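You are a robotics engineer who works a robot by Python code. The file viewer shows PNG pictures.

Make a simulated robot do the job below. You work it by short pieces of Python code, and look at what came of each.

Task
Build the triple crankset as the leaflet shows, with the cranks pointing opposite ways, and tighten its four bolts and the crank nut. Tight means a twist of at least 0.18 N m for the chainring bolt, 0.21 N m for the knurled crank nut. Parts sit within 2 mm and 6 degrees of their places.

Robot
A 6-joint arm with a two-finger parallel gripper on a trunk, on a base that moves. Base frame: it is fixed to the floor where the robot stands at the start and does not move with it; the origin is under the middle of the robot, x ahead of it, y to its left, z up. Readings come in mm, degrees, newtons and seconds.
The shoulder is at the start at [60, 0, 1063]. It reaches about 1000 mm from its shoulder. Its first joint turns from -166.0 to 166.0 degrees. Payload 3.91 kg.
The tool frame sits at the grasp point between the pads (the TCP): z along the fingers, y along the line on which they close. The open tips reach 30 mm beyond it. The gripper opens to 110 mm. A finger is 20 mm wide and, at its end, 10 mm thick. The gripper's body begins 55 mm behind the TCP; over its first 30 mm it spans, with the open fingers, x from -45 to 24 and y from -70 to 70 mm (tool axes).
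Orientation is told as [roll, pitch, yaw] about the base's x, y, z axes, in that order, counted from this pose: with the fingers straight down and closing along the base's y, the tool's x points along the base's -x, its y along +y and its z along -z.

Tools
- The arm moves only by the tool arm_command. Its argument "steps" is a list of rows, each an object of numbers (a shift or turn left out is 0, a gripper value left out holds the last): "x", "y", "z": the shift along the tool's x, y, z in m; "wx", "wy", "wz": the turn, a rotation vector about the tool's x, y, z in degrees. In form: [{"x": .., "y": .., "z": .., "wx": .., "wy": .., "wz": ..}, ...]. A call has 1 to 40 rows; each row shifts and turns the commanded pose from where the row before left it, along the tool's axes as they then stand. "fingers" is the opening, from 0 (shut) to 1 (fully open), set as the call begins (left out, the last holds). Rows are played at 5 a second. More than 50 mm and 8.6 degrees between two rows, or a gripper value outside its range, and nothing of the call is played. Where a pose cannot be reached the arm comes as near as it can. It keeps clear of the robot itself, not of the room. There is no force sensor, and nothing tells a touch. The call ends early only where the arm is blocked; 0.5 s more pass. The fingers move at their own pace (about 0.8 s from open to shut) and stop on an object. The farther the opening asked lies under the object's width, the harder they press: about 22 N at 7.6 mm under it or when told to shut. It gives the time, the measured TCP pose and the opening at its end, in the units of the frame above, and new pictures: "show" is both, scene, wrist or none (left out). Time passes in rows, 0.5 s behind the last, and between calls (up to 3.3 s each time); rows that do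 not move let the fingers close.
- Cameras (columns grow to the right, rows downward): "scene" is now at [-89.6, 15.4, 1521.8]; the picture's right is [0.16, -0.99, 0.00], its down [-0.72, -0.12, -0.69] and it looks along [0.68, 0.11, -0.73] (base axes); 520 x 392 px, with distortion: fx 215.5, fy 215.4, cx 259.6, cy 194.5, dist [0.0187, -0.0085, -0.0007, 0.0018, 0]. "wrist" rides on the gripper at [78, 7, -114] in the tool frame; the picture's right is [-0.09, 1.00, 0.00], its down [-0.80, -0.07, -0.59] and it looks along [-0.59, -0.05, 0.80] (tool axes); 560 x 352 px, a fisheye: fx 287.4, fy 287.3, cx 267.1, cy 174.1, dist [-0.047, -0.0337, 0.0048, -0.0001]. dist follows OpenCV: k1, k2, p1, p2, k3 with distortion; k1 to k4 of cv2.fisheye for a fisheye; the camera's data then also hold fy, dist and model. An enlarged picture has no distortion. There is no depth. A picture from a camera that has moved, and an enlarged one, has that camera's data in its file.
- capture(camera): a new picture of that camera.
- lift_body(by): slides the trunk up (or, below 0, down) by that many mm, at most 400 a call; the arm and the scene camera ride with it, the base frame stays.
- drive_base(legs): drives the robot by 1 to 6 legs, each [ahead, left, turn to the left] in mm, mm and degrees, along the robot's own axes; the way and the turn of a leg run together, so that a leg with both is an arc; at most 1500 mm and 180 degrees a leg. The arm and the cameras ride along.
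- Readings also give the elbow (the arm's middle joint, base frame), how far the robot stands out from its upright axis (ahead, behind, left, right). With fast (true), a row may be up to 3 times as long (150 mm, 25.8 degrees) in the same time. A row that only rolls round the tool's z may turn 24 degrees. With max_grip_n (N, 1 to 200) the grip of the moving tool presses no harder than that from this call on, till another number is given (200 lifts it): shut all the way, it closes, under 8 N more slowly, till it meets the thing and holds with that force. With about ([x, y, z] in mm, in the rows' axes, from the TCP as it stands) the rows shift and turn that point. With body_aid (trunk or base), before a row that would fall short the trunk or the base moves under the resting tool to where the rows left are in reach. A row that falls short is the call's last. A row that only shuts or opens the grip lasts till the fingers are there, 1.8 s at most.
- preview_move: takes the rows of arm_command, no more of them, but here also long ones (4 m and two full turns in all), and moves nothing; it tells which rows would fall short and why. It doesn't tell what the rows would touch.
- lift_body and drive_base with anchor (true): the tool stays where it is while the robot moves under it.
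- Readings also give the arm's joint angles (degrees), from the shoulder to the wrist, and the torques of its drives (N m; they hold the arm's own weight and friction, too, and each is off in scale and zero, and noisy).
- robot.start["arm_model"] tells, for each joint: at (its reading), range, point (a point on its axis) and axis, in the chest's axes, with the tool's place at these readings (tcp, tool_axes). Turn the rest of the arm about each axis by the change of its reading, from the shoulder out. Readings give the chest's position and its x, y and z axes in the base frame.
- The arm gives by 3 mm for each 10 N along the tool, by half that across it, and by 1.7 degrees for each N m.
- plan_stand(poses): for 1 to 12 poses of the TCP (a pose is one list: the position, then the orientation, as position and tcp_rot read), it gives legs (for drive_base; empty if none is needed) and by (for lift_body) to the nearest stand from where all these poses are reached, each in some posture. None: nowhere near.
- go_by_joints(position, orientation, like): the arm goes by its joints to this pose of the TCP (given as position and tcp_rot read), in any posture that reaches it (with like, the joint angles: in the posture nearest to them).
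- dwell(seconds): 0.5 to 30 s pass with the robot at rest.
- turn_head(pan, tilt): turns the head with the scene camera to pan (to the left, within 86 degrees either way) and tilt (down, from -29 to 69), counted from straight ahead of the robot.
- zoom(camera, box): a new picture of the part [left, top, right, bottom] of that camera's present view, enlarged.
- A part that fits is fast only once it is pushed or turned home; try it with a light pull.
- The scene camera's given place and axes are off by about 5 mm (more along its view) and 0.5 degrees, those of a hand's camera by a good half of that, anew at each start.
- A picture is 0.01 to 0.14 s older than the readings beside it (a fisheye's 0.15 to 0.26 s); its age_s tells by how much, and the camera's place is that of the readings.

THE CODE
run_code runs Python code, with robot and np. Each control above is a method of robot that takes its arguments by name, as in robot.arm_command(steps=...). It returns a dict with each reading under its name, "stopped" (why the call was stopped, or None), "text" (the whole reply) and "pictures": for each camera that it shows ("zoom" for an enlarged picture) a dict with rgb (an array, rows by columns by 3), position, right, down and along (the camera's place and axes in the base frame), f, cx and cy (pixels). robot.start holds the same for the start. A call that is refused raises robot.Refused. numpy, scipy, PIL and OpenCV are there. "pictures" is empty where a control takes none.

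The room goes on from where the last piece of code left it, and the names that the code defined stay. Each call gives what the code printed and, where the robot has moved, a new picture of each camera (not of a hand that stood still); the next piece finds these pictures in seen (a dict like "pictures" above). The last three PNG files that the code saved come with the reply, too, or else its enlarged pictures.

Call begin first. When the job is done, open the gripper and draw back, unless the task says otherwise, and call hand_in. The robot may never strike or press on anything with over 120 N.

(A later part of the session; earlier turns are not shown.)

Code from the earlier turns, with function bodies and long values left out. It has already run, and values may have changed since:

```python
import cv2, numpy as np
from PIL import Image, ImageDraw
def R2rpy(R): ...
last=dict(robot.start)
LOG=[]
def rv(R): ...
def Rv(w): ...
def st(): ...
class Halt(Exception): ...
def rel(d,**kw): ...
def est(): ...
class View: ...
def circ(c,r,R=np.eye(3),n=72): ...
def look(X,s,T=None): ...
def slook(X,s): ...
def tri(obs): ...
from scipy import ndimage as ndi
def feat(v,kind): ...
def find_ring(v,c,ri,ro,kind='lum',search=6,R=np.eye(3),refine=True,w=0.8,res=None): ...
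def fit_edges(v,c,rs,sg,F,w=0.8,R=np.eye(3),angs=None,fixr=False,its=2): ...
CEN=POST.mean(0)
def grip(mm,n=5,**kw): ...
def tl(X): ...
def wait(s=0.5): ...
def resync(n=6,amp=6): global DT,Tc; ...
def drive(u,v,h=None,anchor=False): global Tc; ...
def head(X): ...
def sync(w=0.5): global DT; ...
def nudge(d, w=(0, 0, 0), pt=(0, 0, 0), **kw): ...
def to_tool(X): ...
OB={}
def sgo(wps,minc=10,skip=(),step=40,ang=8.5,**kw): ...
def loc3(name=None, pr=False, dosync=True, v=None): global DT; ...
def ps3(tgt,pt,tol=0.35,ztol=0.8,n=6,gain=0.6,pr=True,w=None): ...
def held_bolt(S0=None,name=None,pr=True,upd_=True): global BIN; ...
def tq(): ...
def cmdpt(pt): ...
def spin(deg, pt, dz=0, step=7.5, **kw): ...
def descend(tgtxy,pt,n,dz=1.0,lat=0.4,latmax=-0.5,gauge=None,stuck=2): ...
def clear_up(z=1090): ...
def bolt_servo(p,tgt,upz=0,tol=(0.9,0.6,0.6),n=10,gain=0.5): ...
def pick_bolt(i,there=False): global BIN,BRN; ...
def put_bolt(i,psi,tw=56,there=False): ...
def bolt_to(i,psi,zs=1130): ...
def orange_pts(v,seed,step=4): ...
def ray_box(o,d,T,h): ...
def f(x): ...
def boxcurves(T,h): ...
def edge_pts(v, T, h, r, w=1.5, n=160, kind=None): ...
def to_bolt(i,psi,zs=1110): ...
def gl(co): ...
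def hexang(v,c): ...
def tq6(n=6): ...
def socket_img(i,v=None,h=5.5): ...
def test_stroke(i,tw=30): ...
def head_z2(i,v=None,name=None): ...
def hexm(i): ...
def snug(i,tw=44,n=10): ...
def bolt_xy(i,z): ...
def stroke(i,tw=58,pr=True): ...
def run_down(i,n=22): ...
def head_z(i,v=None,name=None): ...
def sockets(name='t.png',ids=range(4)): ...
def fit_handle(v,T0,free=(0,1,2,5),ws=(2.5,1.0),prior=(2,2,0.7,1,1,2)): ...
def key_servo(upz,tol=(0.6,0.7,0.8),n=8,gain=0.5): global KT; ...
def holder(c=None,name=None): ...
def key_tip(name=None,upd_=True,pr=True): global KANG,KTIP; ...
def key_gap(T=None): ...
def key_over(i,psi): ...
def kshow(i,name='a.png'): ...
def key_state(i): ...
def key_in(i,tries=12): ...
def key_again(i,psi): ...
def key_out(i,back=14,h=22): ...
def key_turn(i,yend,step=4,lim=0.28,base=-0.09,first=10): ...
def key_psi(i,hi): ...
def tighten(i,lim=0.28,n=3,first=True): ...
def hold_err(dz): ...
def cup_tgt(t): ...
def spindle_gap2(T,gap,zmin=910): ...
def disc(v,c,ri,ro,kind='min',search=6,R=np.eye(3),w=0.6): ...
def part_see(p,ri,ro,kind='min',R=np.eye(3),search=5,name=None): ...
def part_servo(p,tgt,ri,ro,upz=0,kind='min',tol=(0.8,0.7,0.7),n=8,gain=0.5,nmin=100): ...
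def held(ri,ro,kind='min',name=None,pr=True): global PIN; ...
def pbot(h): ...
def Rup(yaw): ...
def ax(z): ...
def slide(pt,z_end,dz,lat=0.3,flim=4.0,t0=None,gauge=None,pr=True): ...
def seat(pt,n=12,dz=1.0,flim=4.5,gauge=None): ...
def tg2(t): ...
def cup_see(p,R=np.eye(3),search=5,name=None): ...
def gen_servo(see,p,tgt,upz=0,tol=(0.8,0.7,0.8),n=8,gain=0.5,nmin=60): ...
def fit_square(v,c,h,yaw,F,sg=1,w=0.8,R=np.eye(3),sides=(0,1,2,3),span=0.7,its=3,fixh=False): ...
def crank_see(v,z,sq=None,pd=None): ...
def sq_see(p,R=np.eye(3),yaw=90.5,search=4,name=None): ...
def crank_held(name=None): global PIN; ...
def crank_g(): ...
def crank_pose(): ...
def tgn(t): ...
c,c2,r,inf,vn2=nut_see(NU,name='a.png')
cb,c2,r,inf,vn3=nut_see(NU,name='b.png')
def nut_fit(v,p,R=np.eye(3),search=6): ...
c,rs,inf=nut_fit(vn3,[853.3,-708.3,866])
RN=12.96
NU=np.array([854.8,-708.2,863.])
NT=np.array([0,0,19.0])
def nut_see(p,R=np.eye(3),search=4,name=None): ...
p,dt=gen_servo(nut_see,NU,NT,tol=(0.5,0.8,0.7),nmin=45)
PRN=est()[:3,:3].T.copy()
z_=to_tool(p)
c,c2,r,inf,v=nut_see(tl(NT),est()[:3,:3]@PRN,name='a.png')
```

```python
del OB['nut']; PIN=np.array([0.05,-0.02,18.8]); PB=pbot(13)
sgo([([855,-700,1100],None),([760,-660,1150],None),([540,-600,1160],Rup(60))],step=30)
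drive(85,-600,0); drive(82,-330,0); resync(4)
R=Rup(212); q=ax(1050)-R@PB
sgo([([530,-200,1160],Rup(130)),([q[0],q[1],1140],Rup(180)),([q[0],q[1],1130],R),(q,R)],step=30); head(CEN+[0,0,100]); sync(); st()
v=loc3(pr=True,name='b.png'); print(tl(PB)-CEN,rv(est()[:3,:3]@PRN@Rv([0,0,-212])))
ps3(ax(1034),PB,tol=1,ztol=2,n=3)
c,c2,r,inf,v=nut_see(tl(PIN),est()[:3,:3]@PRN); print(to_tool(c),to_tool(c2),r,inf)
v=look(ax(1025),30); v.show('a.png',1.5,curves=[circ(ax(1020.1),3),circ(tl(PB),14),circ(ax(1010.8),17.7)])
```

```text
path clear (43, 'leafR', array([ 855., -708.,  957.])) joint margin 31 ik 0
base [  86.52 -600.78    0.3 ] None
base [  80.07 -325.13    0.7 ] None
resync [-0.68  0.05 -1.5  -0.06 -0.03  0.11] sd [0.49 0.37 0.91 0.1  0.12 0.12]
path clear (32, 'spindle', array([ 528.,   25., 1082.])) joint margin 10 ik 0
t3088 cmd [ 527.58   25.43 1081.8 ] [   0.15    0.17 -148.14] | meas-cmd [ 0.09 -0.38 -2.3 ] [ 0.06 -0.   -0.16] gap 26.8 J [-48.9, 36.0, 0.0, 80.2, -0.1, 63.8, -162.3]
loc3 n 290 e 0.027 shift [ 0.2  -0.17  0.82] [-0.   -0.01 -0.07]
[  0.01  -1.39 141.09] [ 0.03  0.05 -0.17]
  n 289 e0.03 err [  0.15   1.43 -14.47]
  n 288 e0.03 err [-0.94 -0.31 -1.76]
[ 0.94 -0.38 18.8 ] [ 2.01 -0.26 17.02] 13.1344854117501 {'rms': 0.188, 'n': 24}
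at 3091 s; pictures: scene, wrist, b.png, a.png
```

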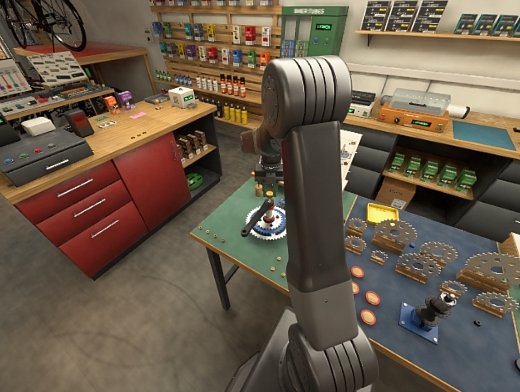

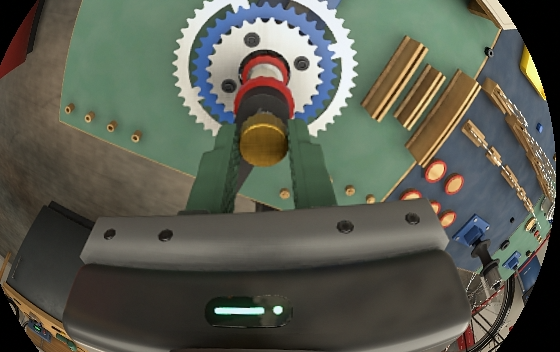

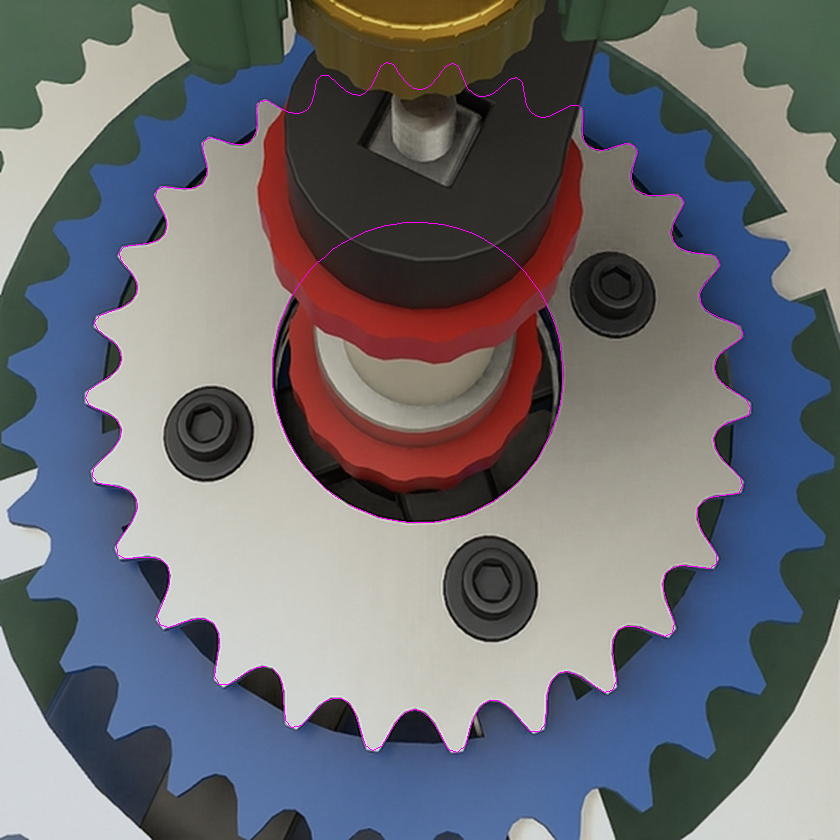

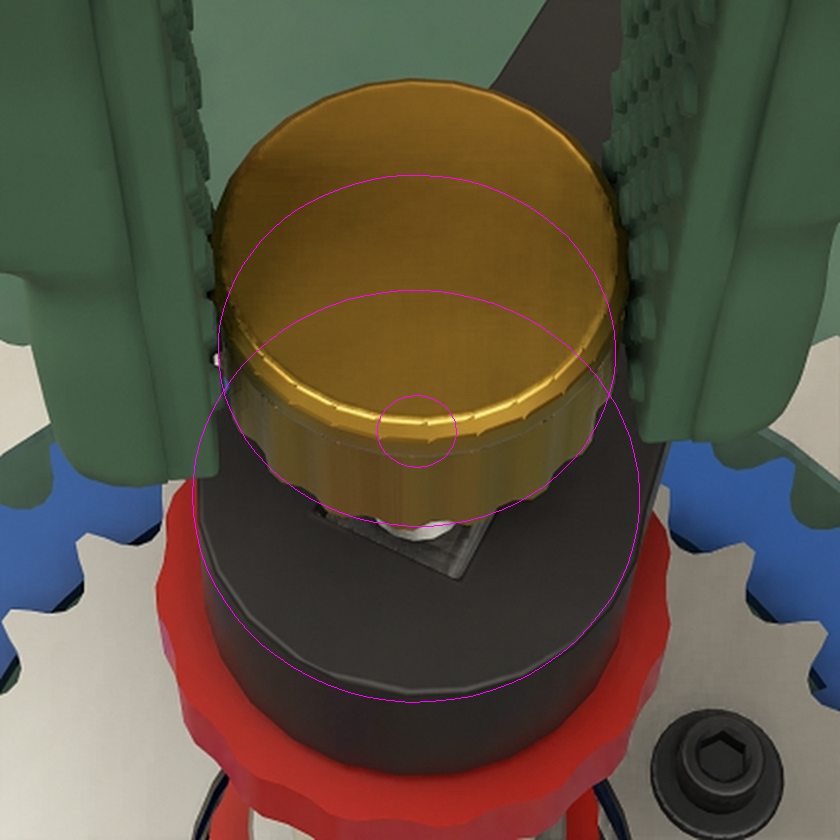

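```python
ps3(ax(1022.8),PB,tol=0.45,ztol=0.8,n=10,gain=0.4); T0q=tq()
p=descend(ax(1020.1),PB,10,lat=0.3,latmax=-1.0)
v=look(ax(1020),30); v.show('a.png',1.5,curves=[circ(tl(PIN),13),circ(tl(PB),14)])
s1=slook(ax(1015),35); s1.show('b.png',1.5)
```

```text
n 289 e0.03 err [ -0.95  -0.36 -13.01]
  n 284 e0.03 err [-0.52 -1.3  -0.76]
  n 283 e0.03 err [-0.53 -1.3  -0.79]
  n 285 e0.03 err [ 0.02 -0.25  0.23]
  pos [0.07 0.31 2.51] dtq [-0.01  0.03  0.1   0.03  0.    0.03]
  pos [-0.54 -0.1   1.7 ] dtq [ 0.04  0.02  0.    0.02 -0.03  0.  ]
  pos [-0.95 -0.01  0.16] dtq [-0.05  0.05  0.07  0.03  0.    0.01]
  pos [-0.41 -0.39 -0.62] dtq [-0.08  0.03  0.07  0.02  0.01  0.01]
  pos [-0.02 -0.73 -1.63] dtq [-0.1   0.07  0.14  0.02  0.03  0.01]
  pos [ 0.41 -0.47 -3.15] dtq [-0.09 -0.05  0.2  -0.01  0.02  0.01]
  pos [ 0.3   0.01 -3.86] dtq [-0.19  0.   -0.03  0.   -0.02  0.01]
  pos [-0.08 -0.01 -4.96] dtq [-0.54  0.01 -0.46 -0.45 -0.12 -0.02]
  pos [-0.07 -0.02 -4.98] dtq [ 0.82 -0.03  0.93 -0.28  0.05  0.  ]
  pos [-0.07  0.03 -4.97] dtq [ 2.13 -0.05  0.56 -0.23 -0.42  0.02]
at 3105 s; pictures: scene, wrist, a.png, b.png
```

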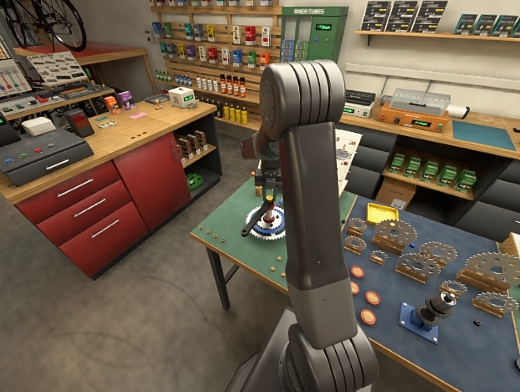

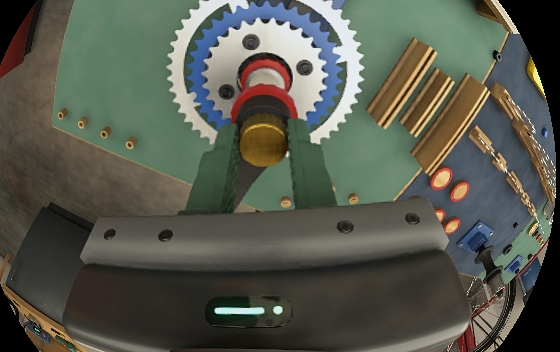

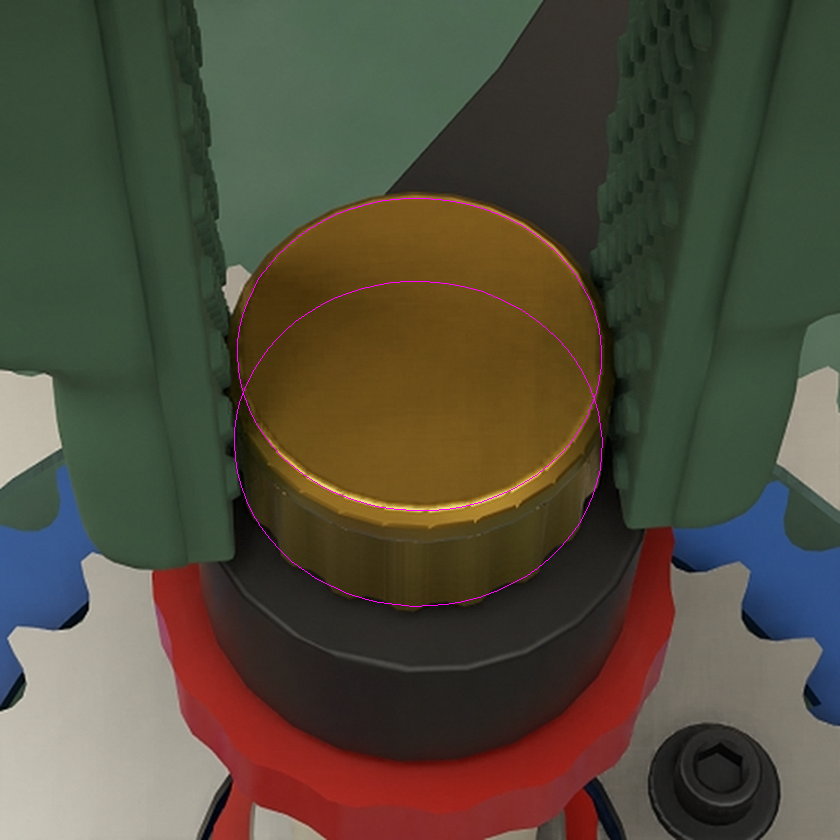

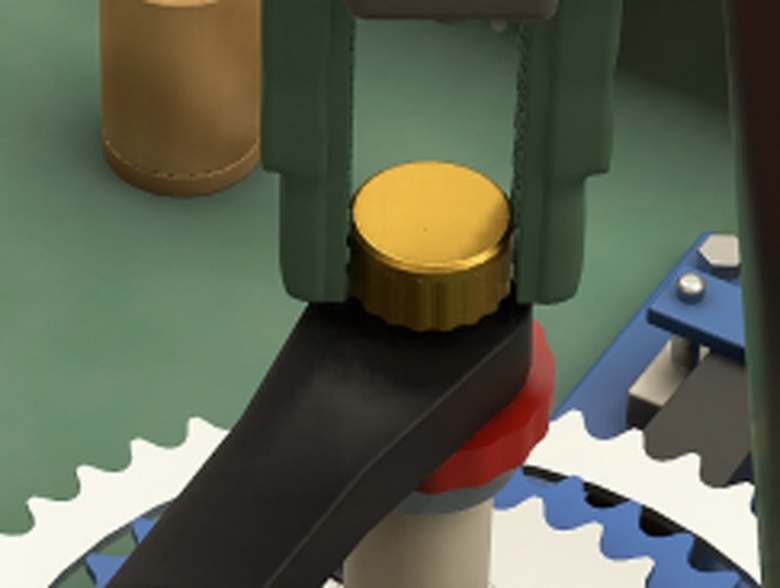

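```python
NY=[212.0]; NTURN=[0.0]; base6=-0.09
def nut_turn(total,step=55,lim=0.30,pt=None,lat=0.0):
    pt=PB if pt is None else pt;out=[]
    while total>0.5:
        s_=min(step,total);spin(s_,pt,dz=-1.25*s_/360,step=8.4);total-=s_;NY[0]-=s_;NTURN[0]+=s_;t=tq();loc3();t2=tq();p=tl(pt)-ax(0)
        m=(t[-1]+t2[-1])/2-base6;out.append(m);print('  yaw %.0f total %.0f'%(NY[0],NTURN[0]),p,'torque %.2f'%m,'J2 %.1f'%(t2-T0q)[1],'gap',last['finger_gap'],'J6 %.0f'%last['joint angles'][-1])
        if m>lim: return True
    return False
nut_turn(328)
v=look(ax(1020),30); v.show('a.png',1.5,curves=[circ(tl(PIN),13),circ(tl(PB),14)])
```

```text
yaw 157 total 55 [  -0.21    0.16 1014.57] torque 0.03 J2 2.2 gap 26.8 J6 -108
  yaw 102 total 110 [  -0.11    0.23 1014.42] torque -0.01 J2 2.2 gap 26.8 J6 -52
  yaw 47 total 165 [  -0.06    0.14 1014.4 ] torque 0.02 J2 1.2 gap 26.8 J6 3
  yaw -8 total 220 [  -0.04    0.23 1014.18] torque 0.01 J2 1.9 gap 26.8 J6 58
  yaw -63 total 275 [   0.01   -0.07 1013.71] torque -0.04 J2 1.1 gap 26.8 J6 113
  yaw -116 total 328 [  -0.09   -0.03 1013.71] torque -0.01 J2 1.1 gap 26.8 J6 165
at 3118 s; pictures: scene, wrist, a.png
```

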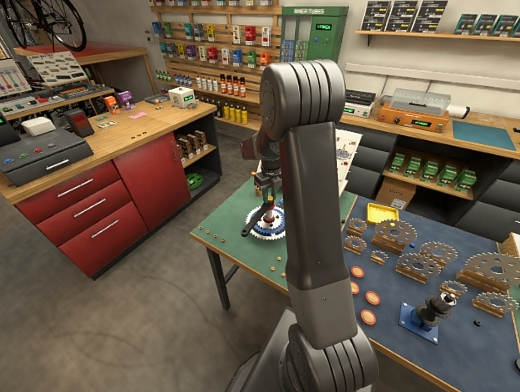

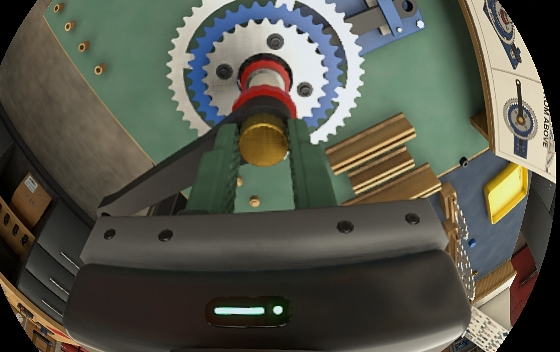

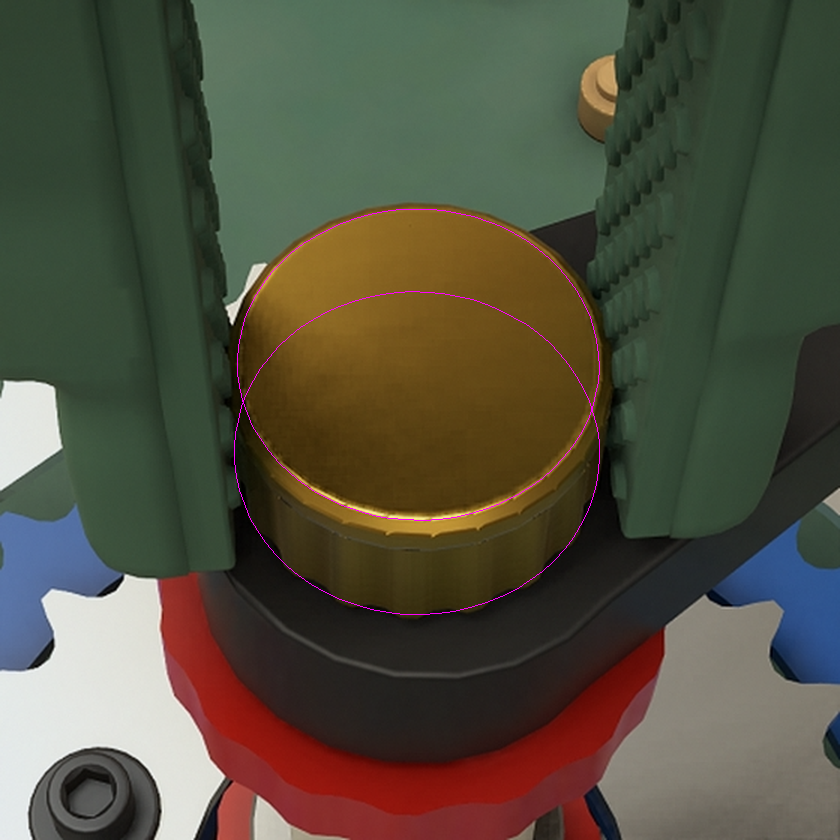

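```python
def nut_regrip(yaw=212,raise_=0.0):
    global PB,PIN
    loc3();zb=tl(PB)[2]
    nudge([0,0,0.6],pt=PB);grip(40,4);nudge([0,0,5],pt=PB,step=2.5);spin(NY[0]-yaw,PB,step=8.4);NY[0]=yaw
    PB0=np.array([0,0,31.8+raise_])
    ps3(ax(zb+3),PB0,tol=0.7,ztol=1.2,n=3,gain=0.5,pr=False);d=ps3(ax(zb-0.0),PB0,tol=0.45,ztol=0.6,n=8,gain=0.4,pr=False)
    if np.hypot(*d[:2])>1.0: raise Halt('off the nut')
    grip(0,6);loc3();PB=to_tool(ax(zb));PIN=PB-[0,0,13];print('regrip',d,'nut bottom in the hand',PB,'gap',last['finger_gap'])
    if not 25.5<last['finger_gap']<29: raise Halt('gap')
nut_regrip(); nut_turn(328,step=82)
nut_regrip(); nut_turn(328,step=55)
v=look(ax(1020),30); v.show('a.png',1.5,curves=[circ(tl(PIN),13),circ(tl(PB),14)])
s1=slook(ax(990)-[60,0,0],120); s1.show('b.png',1.5)
```

```text
regrip [ 0.2  -0.38  0.43] nut bottom in the hand [-0.31  0.01 31.84] gap 26.9
  yaw 130 total 410 [  -0.16   -0.04 1013.44] torque 0.03 J2 -0.7 gap 26.9 J6 -80
  yaw 48 total 492 [  -0.03    0.22 1012.85] torque -0.01 J2 -1.8 gap 26.9 J6 2
  yaw -34 total 574 [   0.14    0.02 1012.55] torque 0.01 J2 -0.6 gap 26.9 J6 84
  yaw -116 total 656 [  -0.06   -0.09 1012.27] torque 0.02 J2 -1.6 gap 26.9 J6 166
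regrip [-0.08 -0.44 -0.47] nut bottom in the hand [-0.5   0.   32.38] gap 27.2
  yaw 157 total 711 [  -0.06   -0.04 1012.05] torque 0.00 J2 0.7 gap 27.2 J6 -107
  yaw 102 total 766 [  -0.19    0.06 1011.91] torque -0.04 J2 -0.4 gap 27.2 J6 -52
  yaw 47 total 821 [  -0.13    0.17 1011.8 ] torque -0.07 J2 -0.6 gap 27.2 J6 3
  yaw -8 total 876 [  -0.09    0.2  1011.65] torque 0.03 J2 -0.3 gap 27.2 J6 58
  yaw -63 total 931 [   0.08    0.22 1011.61] torque 0.00 J2 -0.2 gap 27.2 J6 113
  yaw -116 total 984 [   0.11    0.1  1011.31] torque 0.01 J2 -1.3 gap 27.2 J6 166
at 3182 s; pictures: scene, wrist, a.png, b.png
```

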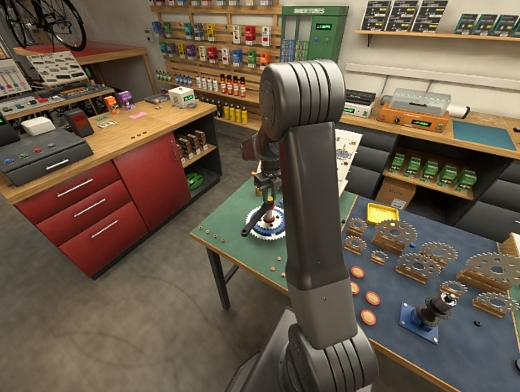

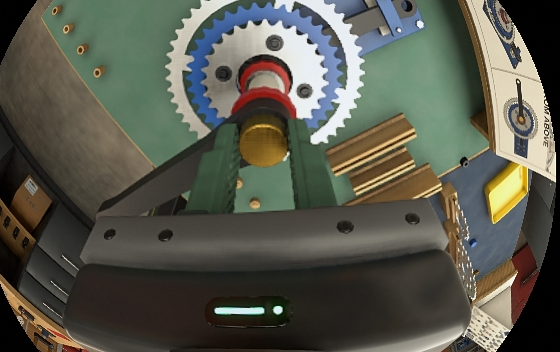

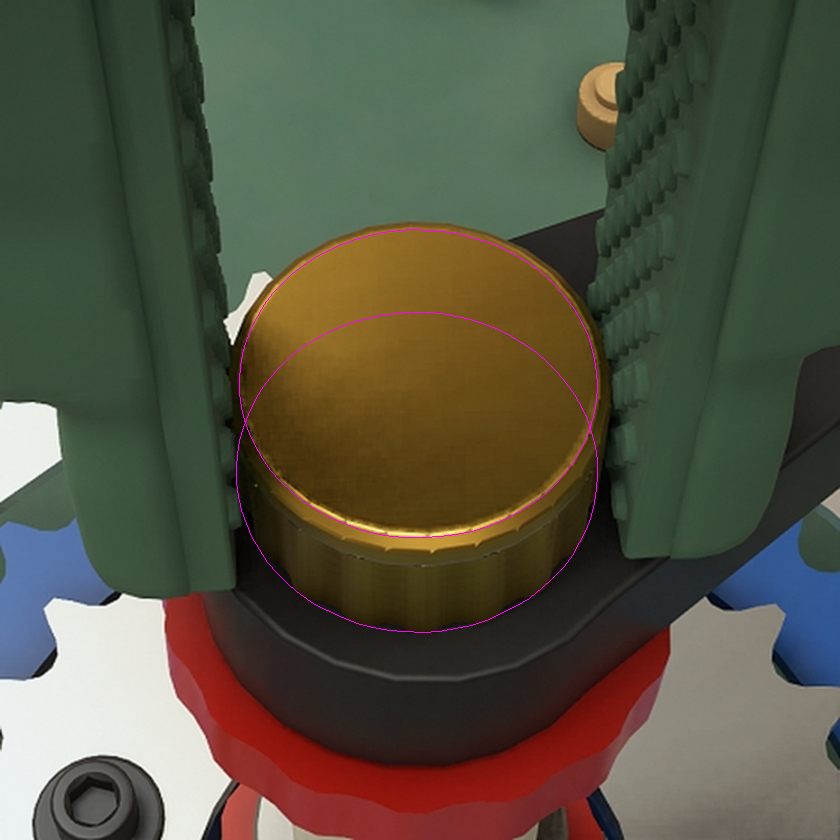

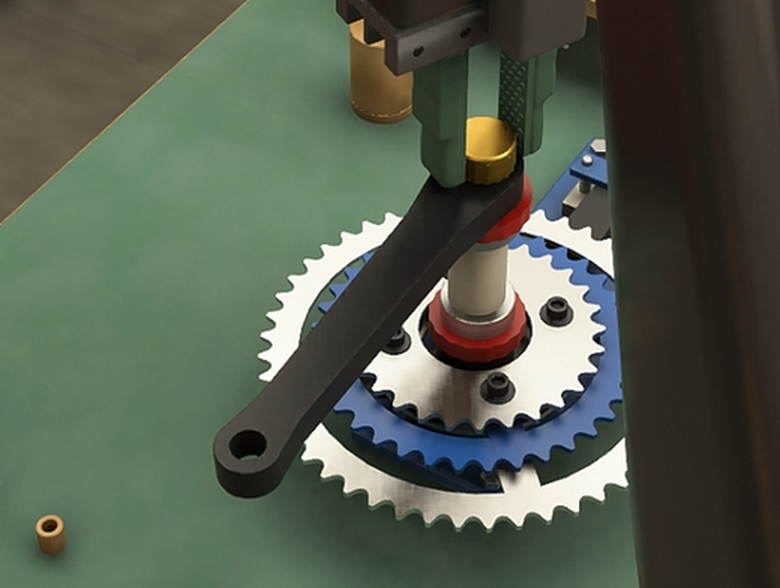

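```python
import inspect
print(NY, NTURN, base6)
st()
```

```text
[-116] [984.0] -0.09
t3182 cmd [ 526.85   24.98 1039.71] [   0.15    0.17 -116.14] | meas-cmd [1.26 1.09 3.29] [ 0.01 -0.06 -0.36] gap 27.2 J [-49.0, 38.8, 0.0, 82.4, -0.1, 58.3, 166.0]
at 3182 s; pictures: none, as the robot has not moved
```

```python
nut_regrip()
st()
r=look(ax(1015),45); r.show('a.png',2)
```

```text
regrip [0.2  0.01 0.47] nut bottom in the hand [-0.1   0.06 31.58] gap 27.0
t3200 cmd [ 526.96   24.56 1038.83] [   0.15    0.17 -148.14] | meas-cmd [0.38 1.43 4.47] [-0.11 -0.11 -0.26] gap 27.0 J [-49.1, 39.0, 0.0, 82.3, -0.3, 58.5, -161.9]
at 3200 s; pictures: scene, wrist, a.png
```

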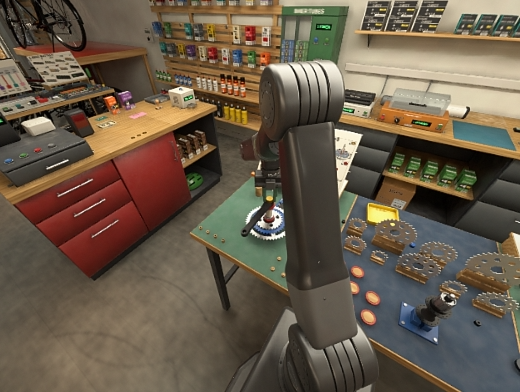

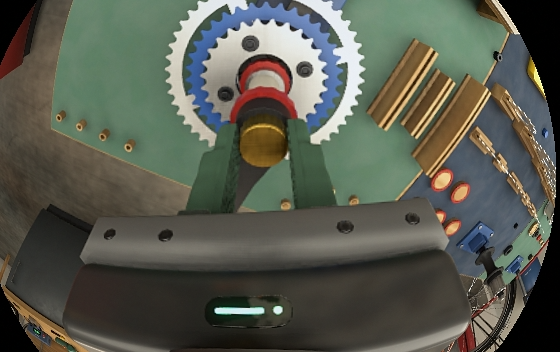

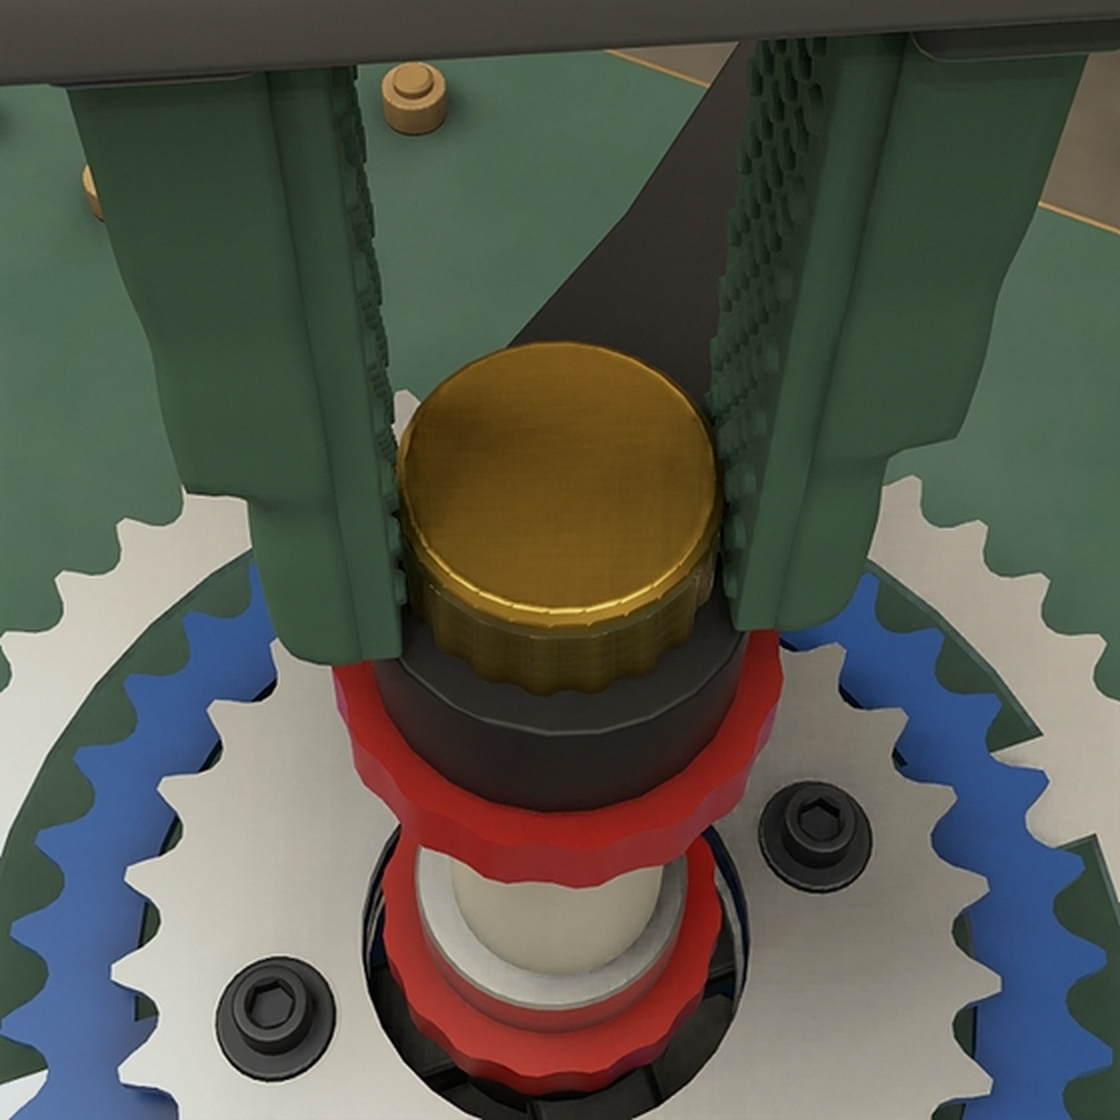

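```python
done=nut_turn(328,step=25,lim=0.30)
print(done); st()
r=look(ax(1015),45); r.show('a.png',2)
```

```text
yaw 187 total 1009 [  -0.07   -0.11 1011.47] torque -0.01 J2 -0.2 gap 27.0 J6 -137
  yaw 162 total 1034 [  -0.27   -0.02 1011.19] torque 0.01 J2 -0.1 gap 27.0 J6 -112
  yaw 137 total 1059 [  -0.17   -0.01 1011.35] torque 0.02 J2 -0.2 gap 27.0 J6 -87
  yaw 112 total 1084 [  -0.23    0.09 1011.26] torque 0.02 J2 -1.4 gap 26.9 J6 -62
  yaw 87 total 1109 [  -0.28    0.08 1011.24] torque 0.05 J2 -0.2 gap 26.9 J6 -37
  yaw 62 total 1134 [  -0.16    0.09 1010.94] torque 0.02 J2 -0.1 gap 26.9 J6 -12
  yaw 37 total 1159 [  -0.09    0.3  1010.83] torque 0.03 J2 -1.7 gap 26.9 J6 12
  yaw 12 total 1184 [  -0.05    0.26 1010.83] torque 0.02 J2 -1.6 gap 26.9 J6 38
  yaw -13 total 1209 [   0.07    0.25 1010.8 ] torque 0.01 J2 -1.9 gap 26.9 J6 62
  yaw -38 total 1234 [   0.12    0.18 1010.85] torque -0.01 J2 -1.7 gap 26.8 J6 88
  yaw -63 total 1259 [   0.11    0.08 1010.55] torque -0.01 J2 -1.8 gap 26.8 J6 112
  yaw -88 total 1284 [   0.08    0.01 1010.69] torque 0.01 J2 -3.4 gap 26.8 J6 138
  yaw -113 total 1309 [   0.01   -0.16 1010.37] torque 0.02 J2 -2.1 gap 26.8 J6 163
  yaw -116 total 1312 [  -0.07   -0.2  1010.52] torque 0.01 J2 -2.2 gap 26.8 J6 166
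False
t3220 cmd [ 526.91   24.51 1037.69] [   0.15    0.17 -116.14] | meas-cmd [0.07 0.41 4.41] [ 0.32 -0.1  -0.06] gap 26.8 J [-49.0, 38.9, 0.0, 82.6, -0.1, 58.0, 165.7]
at 3220 s; pictures: scene, wrist, a.png
```

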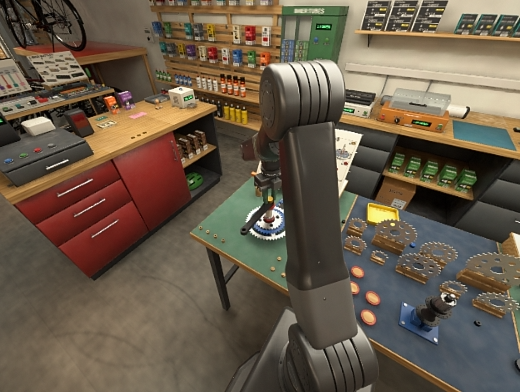

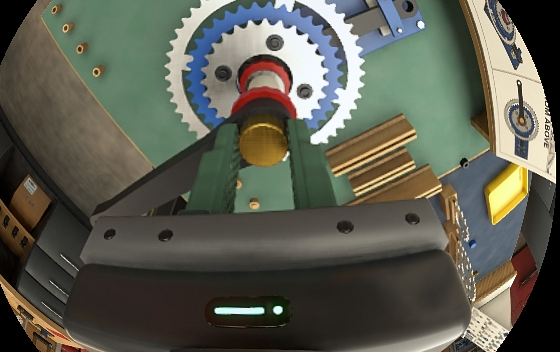

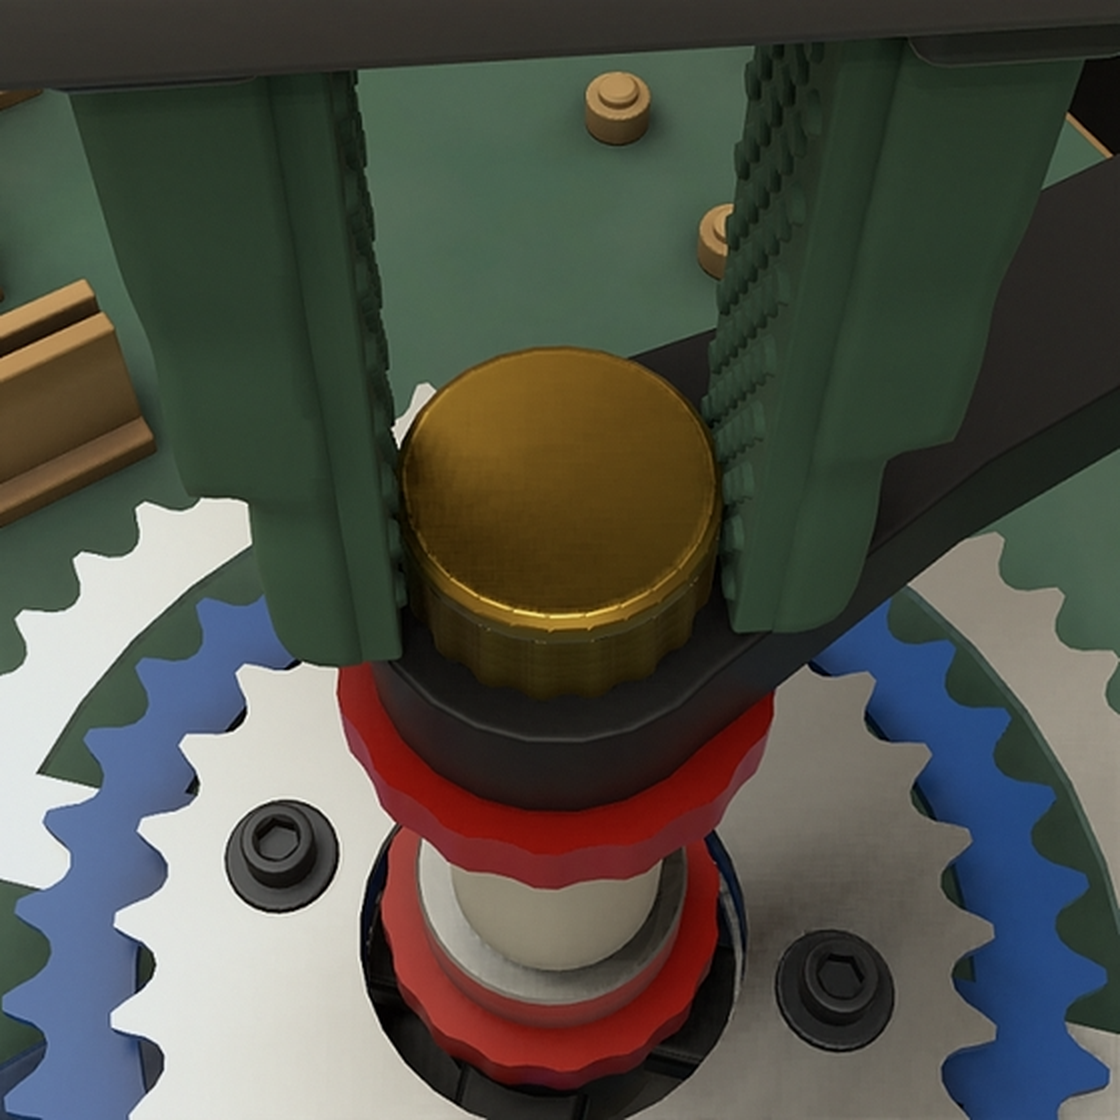

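```python
nut_regrip(raise_=0.5)
r=look(ax(1015),45); r.show('a.png',2)
done=nut_turn(328,step=25,lim=0.30)
print(done); st()
r=look(ax(1015),45); r.show('b.png',2)
```

```text
regrip [-0.83 -0.04 -0.29] nut bottom in the hand [-0.7  -0.01 32.54] gap 27.3
  yaw 187 total 1337 [  -0.03   -0.04 1010.6 ] torque 0.03 J2 -1.2 gap 27.3 J6 -137
  yaw 162 total 1362 [  -0.08    0.05 1010.33] torque 0.03 J2 -1.4 gap 27.3 J6 -112
  yaw 137 total 1387 [  -0.07    0.02 1010.14] torque 0.09 J2 -1.7 gap 27.3 J6 -87
  yaw 112 total 1412 [  -0.08   -0.04 1010.17] torque 0.07 J2 -1.1 gap 27.3 J6 -62
  yaw 87 total 1437 [  -0.13   -1.75 1010.01] torque 0.02 J2 -0.3 gap 26.8 J6 -38
  yaw 62 total 1462 [  -0.44   -0.78 1010.32] torque 0.07 J2 -0.3 gap 27.0 J6 -12
  yaw 37 total 1487 [  -0.05    0.28 1010.06] torque 0.12 J2 -0.5 gap 27.1 J6 12
  yaw 12 total 1512 [  -0.74    0.1  1010.28] torque 0.18 J2 -0.1 gap 26.7 J6 37
  yaw -13 total 1537 [   0.11    0.16 1010.79] torque 0.15 J2 -1.3 gap 27.3 J6 62
  yaw -38 total 1562 [  -0.12    0.34 1011.49] torque 0.10 J2 0.1 gap 27.2 J6 87
  yaw -63 total 1587 [  -0.02    0.08 1011.03] torque 0.18 J2 -0.0 gap 27.4 J6 112
  yaw -88 total 1612 [   0.08   -0.83 1010.92] torque 0.14 J2 1.3 gap 27.0 J6 137
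  yaw -113 total 1637 [  -0.22   -0.47 1010.53] torque 0.08 J2 0.8 gap 27.2 J6 162
  yaw -116 total 1640 [  -0.22   -0.52 1010.45] torque 0.14 J2 1.2 gap 27.0 J6 165
False
t3264 cmd [ 526.93   24.97 1036.11] [   0.15    0.17 -116.14] | meas-cmd [-0.26  0.4   6.29] [0.05 0.26 0.44] gap 27.0 J [-48.9, 39.1, 0.0, 82.0, 0.0, 58.7, 165.0]
at 3264 s; pictures: scene, wrist, a.png, b.png
```

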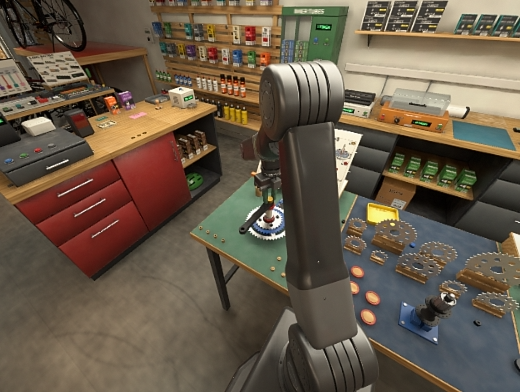

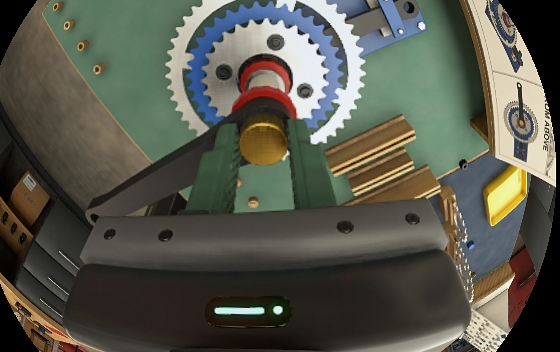

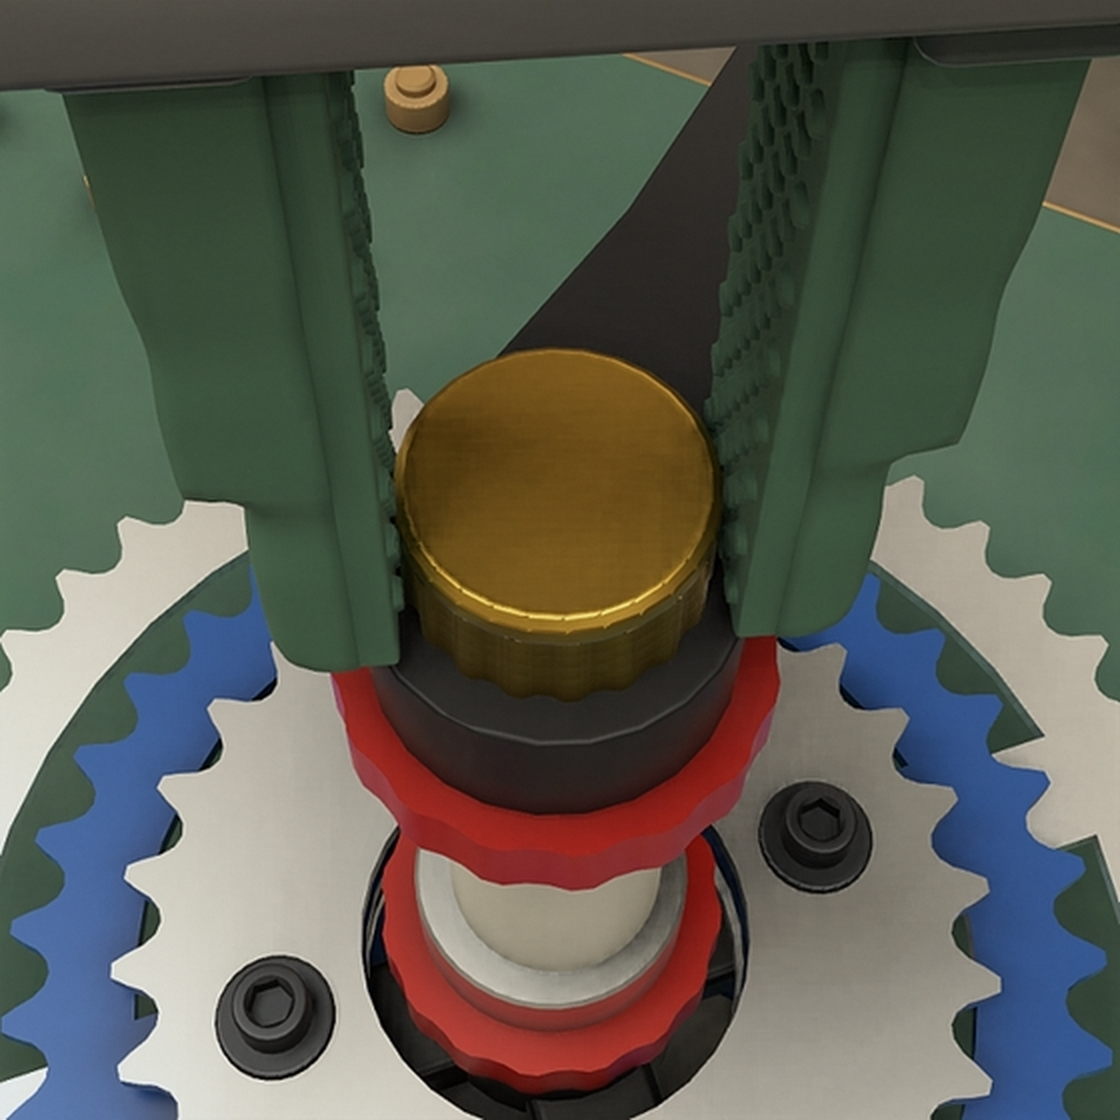

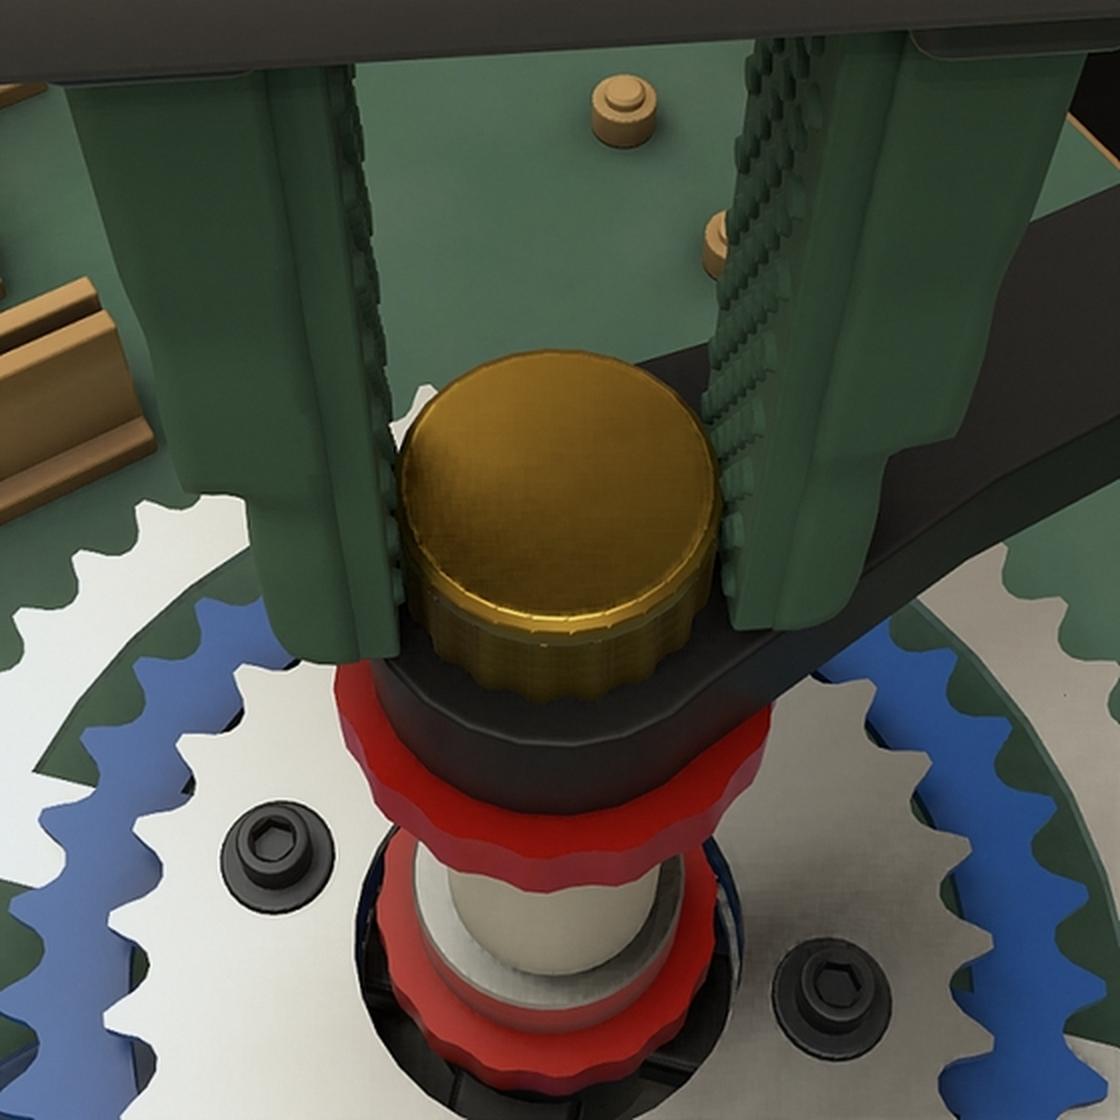

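```python
print([a for a in dir(r) if not a.startswith('__')])
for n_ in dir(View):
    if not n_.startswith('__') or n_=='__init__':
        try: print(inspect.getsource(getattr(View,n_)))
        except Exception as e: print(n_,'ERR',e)
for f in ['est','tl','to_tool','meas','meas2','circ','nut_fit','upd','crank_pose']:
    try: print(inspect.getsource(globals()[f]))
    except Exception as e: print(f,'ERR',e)
import types
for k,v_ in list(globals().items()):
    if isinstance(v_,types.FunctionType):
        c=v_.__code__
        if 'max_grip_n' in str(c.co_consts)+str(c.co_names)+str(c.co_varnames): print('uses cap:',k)
# recent log
for L in LOG[-16:]: print(np.round(R2rpy(L[0][:3,:3]),1), L[1][:3,3].round(1), L[2][-1], L[3], L[4])
```

```text
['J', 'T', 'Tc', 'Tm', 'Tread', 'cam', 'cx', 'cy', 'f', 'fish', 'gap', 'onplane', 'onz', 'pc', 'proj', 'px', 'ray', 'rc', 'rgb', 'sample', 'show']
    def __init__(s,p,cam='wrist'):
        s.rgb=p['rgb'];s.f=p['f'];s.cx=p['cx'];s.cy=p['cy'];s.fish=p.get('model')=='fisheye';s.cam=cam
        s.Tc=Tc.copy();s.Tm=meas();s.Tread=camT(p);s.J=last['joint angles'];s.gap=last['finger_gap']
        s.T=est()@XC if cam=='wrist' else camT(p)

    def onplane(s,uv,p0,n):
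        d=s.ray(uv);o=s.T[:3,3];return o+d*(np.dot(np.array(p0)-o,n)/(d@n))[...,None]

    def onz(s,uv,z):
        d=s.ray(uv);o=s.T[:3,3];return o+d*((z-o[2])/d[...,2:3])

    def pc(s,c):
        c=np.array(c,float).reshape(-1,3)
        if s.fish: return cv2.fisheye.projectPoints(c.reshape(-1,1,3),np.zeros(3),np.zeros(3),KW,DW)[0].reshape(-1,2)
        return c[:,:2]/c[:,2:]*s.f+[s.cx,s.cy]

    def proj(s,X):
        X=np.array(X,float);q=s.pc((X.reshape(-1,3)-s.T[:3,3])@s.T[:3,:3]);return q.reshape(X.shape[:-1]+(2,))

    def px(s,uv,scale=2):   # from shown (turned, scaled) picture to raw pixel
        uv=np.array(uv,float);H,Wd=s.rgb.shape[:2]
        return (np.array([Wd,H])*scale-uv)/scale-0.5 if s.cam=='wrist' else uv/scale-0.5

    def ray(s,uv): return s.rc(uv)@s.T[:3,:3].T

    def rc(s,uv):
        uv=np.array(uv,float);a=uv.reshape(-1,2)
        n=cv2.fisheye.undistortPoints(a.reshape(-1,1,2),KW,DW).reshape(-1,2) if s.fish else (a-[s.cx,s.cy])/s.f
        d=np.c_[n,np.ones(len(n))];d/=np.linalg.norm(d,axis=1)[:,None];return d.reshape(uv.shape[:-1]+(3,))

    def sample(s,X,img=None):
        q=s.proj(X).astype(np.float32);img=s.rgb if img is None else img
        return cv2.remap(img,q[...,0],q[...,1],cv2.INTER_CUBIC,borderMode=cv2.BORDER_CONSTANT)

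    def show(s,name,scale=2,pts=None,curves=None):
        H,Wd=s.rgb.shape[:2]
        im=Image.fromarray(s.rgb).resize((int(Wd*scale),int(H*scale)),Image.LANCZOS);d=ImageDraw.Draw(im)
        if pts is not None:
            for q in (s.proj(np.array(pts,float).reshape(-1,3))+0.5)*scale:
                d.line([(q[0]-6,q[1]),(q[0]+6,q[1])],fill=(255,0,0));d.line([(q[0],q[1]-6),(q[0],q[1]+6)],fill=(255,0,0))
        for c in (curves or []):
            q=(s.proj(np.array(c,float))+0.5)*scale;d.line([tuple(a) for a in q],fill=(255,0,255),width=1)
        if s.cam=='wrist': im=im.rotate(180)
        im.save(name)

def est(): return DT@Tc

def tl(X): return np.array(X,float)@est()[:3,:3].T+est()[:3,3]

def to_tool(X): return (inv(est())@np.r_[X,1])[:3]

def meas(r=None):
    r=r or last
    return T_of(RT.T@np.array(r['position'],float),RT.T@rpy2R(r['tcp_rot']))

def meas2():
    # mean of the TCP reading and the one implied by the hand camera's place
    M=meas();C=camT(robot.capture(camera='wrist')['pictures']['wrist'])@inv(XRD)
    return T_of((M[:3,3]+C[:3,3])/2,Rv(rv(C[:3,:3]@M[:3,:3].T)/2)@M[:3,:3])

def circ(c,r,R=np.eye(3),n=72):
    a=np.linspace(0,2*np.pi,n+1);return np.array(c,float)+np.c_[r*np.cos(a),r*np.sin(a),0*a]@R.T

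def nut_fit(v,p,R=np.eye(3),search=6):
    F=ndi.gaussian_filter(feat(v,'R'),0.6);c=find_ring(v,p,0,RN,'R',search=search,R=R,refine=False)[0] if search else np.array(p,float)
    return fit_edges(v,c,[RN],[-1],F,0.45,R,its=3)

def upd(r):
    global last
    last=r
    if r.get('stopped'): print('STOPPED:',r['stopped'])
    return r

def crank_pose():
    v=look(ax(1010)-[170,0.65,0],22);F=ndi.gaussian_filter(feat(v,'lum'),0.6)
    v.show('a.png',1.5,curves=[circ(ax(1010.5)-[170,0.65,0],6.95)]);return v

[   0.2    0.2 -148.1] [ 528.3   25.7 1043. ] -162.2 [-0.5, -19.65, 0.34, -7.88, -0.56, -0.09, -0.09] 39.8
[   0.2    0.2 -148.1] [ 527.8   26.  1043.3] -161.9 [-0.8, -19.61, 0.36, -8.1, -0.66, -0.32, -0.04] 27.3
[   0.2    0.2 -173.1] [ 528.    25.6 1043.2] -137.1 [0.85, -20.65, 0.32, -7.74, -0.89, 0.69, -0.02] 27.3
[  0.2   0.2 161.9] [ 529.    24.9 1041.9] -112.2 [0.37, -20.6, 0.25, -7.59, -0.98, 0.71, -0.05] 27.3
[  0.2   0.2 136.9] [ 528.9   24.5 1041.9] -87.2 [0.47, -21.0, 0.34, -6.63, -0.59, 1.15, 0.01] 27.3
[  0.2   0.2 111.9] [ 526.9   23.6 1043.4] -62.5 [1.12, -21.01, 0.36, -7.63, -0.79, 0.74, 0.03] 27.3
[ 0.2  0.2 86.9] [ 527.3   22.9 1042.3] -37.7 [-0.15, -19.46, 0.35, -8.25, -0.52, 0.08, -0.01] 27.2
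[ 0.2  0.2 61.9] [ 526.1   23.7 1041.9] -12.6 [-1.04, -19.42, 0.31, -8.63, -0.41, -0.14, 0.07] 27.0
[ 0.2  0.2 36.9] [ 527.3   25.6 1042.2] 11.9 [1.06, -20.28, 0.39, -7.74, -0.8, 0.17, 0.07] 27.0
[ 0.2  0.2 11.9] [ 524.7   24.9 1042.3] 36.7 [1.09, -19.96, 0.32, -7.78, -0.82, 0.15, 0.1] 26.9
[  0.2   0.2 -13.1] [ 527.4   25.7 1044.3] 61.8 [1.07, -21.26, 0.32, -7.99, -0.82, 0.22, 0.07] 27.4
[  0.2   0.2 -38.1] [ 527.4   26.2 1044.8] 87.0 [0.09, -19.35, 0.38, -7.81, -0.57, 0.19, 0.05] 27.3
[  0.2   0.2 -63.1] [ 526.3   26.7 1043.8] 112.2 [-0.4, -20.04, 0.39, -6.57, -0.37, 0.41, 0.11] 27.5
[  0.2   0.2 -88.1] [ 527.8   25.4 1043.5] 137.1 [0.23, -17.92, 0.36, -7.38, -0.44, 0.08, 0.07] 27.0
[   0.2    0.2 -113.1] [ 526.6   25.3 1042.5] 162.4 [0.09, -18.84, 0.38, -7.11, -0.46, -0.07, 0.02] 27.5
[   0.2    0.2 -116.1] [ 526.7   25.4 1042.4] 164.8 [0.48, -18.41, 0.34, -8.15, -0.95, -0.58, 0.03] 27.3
at 3264 s; pictures: none, as the robot has not moved
```

```python
spin(-2,PB); NY[0]+=2
nudge([0,0,1.2],pt=PB);grip(42,5,max_grip_n=200);nudge([0,0,5],pt=PB,step=2.5)
VS=[]
for k in range(4):
    spin(-80,PB,step=8.4);NY[0]+=80;wait(0.5);loc3();v=look(ax(1015),22);VS.append(v);print(NY[0],tl(PB)-ax(0),tq()[-1])
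def unwrap_nut(v,z=1010.0,c=None):
    c=ax(z) if c is None else c
    o=v.T[:3,3];a0=np.degrees(np.arctan2(o[1]-c[1],o[0]-c[0]))
    A=a0+np.arange(-80,80.01,0.25);Rr=np.arange(10.5,20,0.05)
    X=c+np.stack([Rr[:,None]*np.cos(np.radians(A)),Rr[:,None]*np.sin(np.radians(A)),0*Rr[:,None]*A],-1)
    return A,Rr,v.sample(X)
ims=[unwrap_nut(v)[2] for v in VS]
Image.fromarray(np.vstack(ims)).resize((1282,1520)).save('a.png')
VS[-1].show('b.png',2);VS[1].show('c.png',2)
```

```text
-34 [  -0.72   -0.6  1017.4 ] -0.09
46 [   0.13   -1.38 1016.33] -0.08
126 [  -1.87   -0.36 1017.33] -0.09
206 [  -0.41   -0.06 1017.18] -0.11
at 3281 s; pictures: scene, wrist, a.png, b.png, c.png
```

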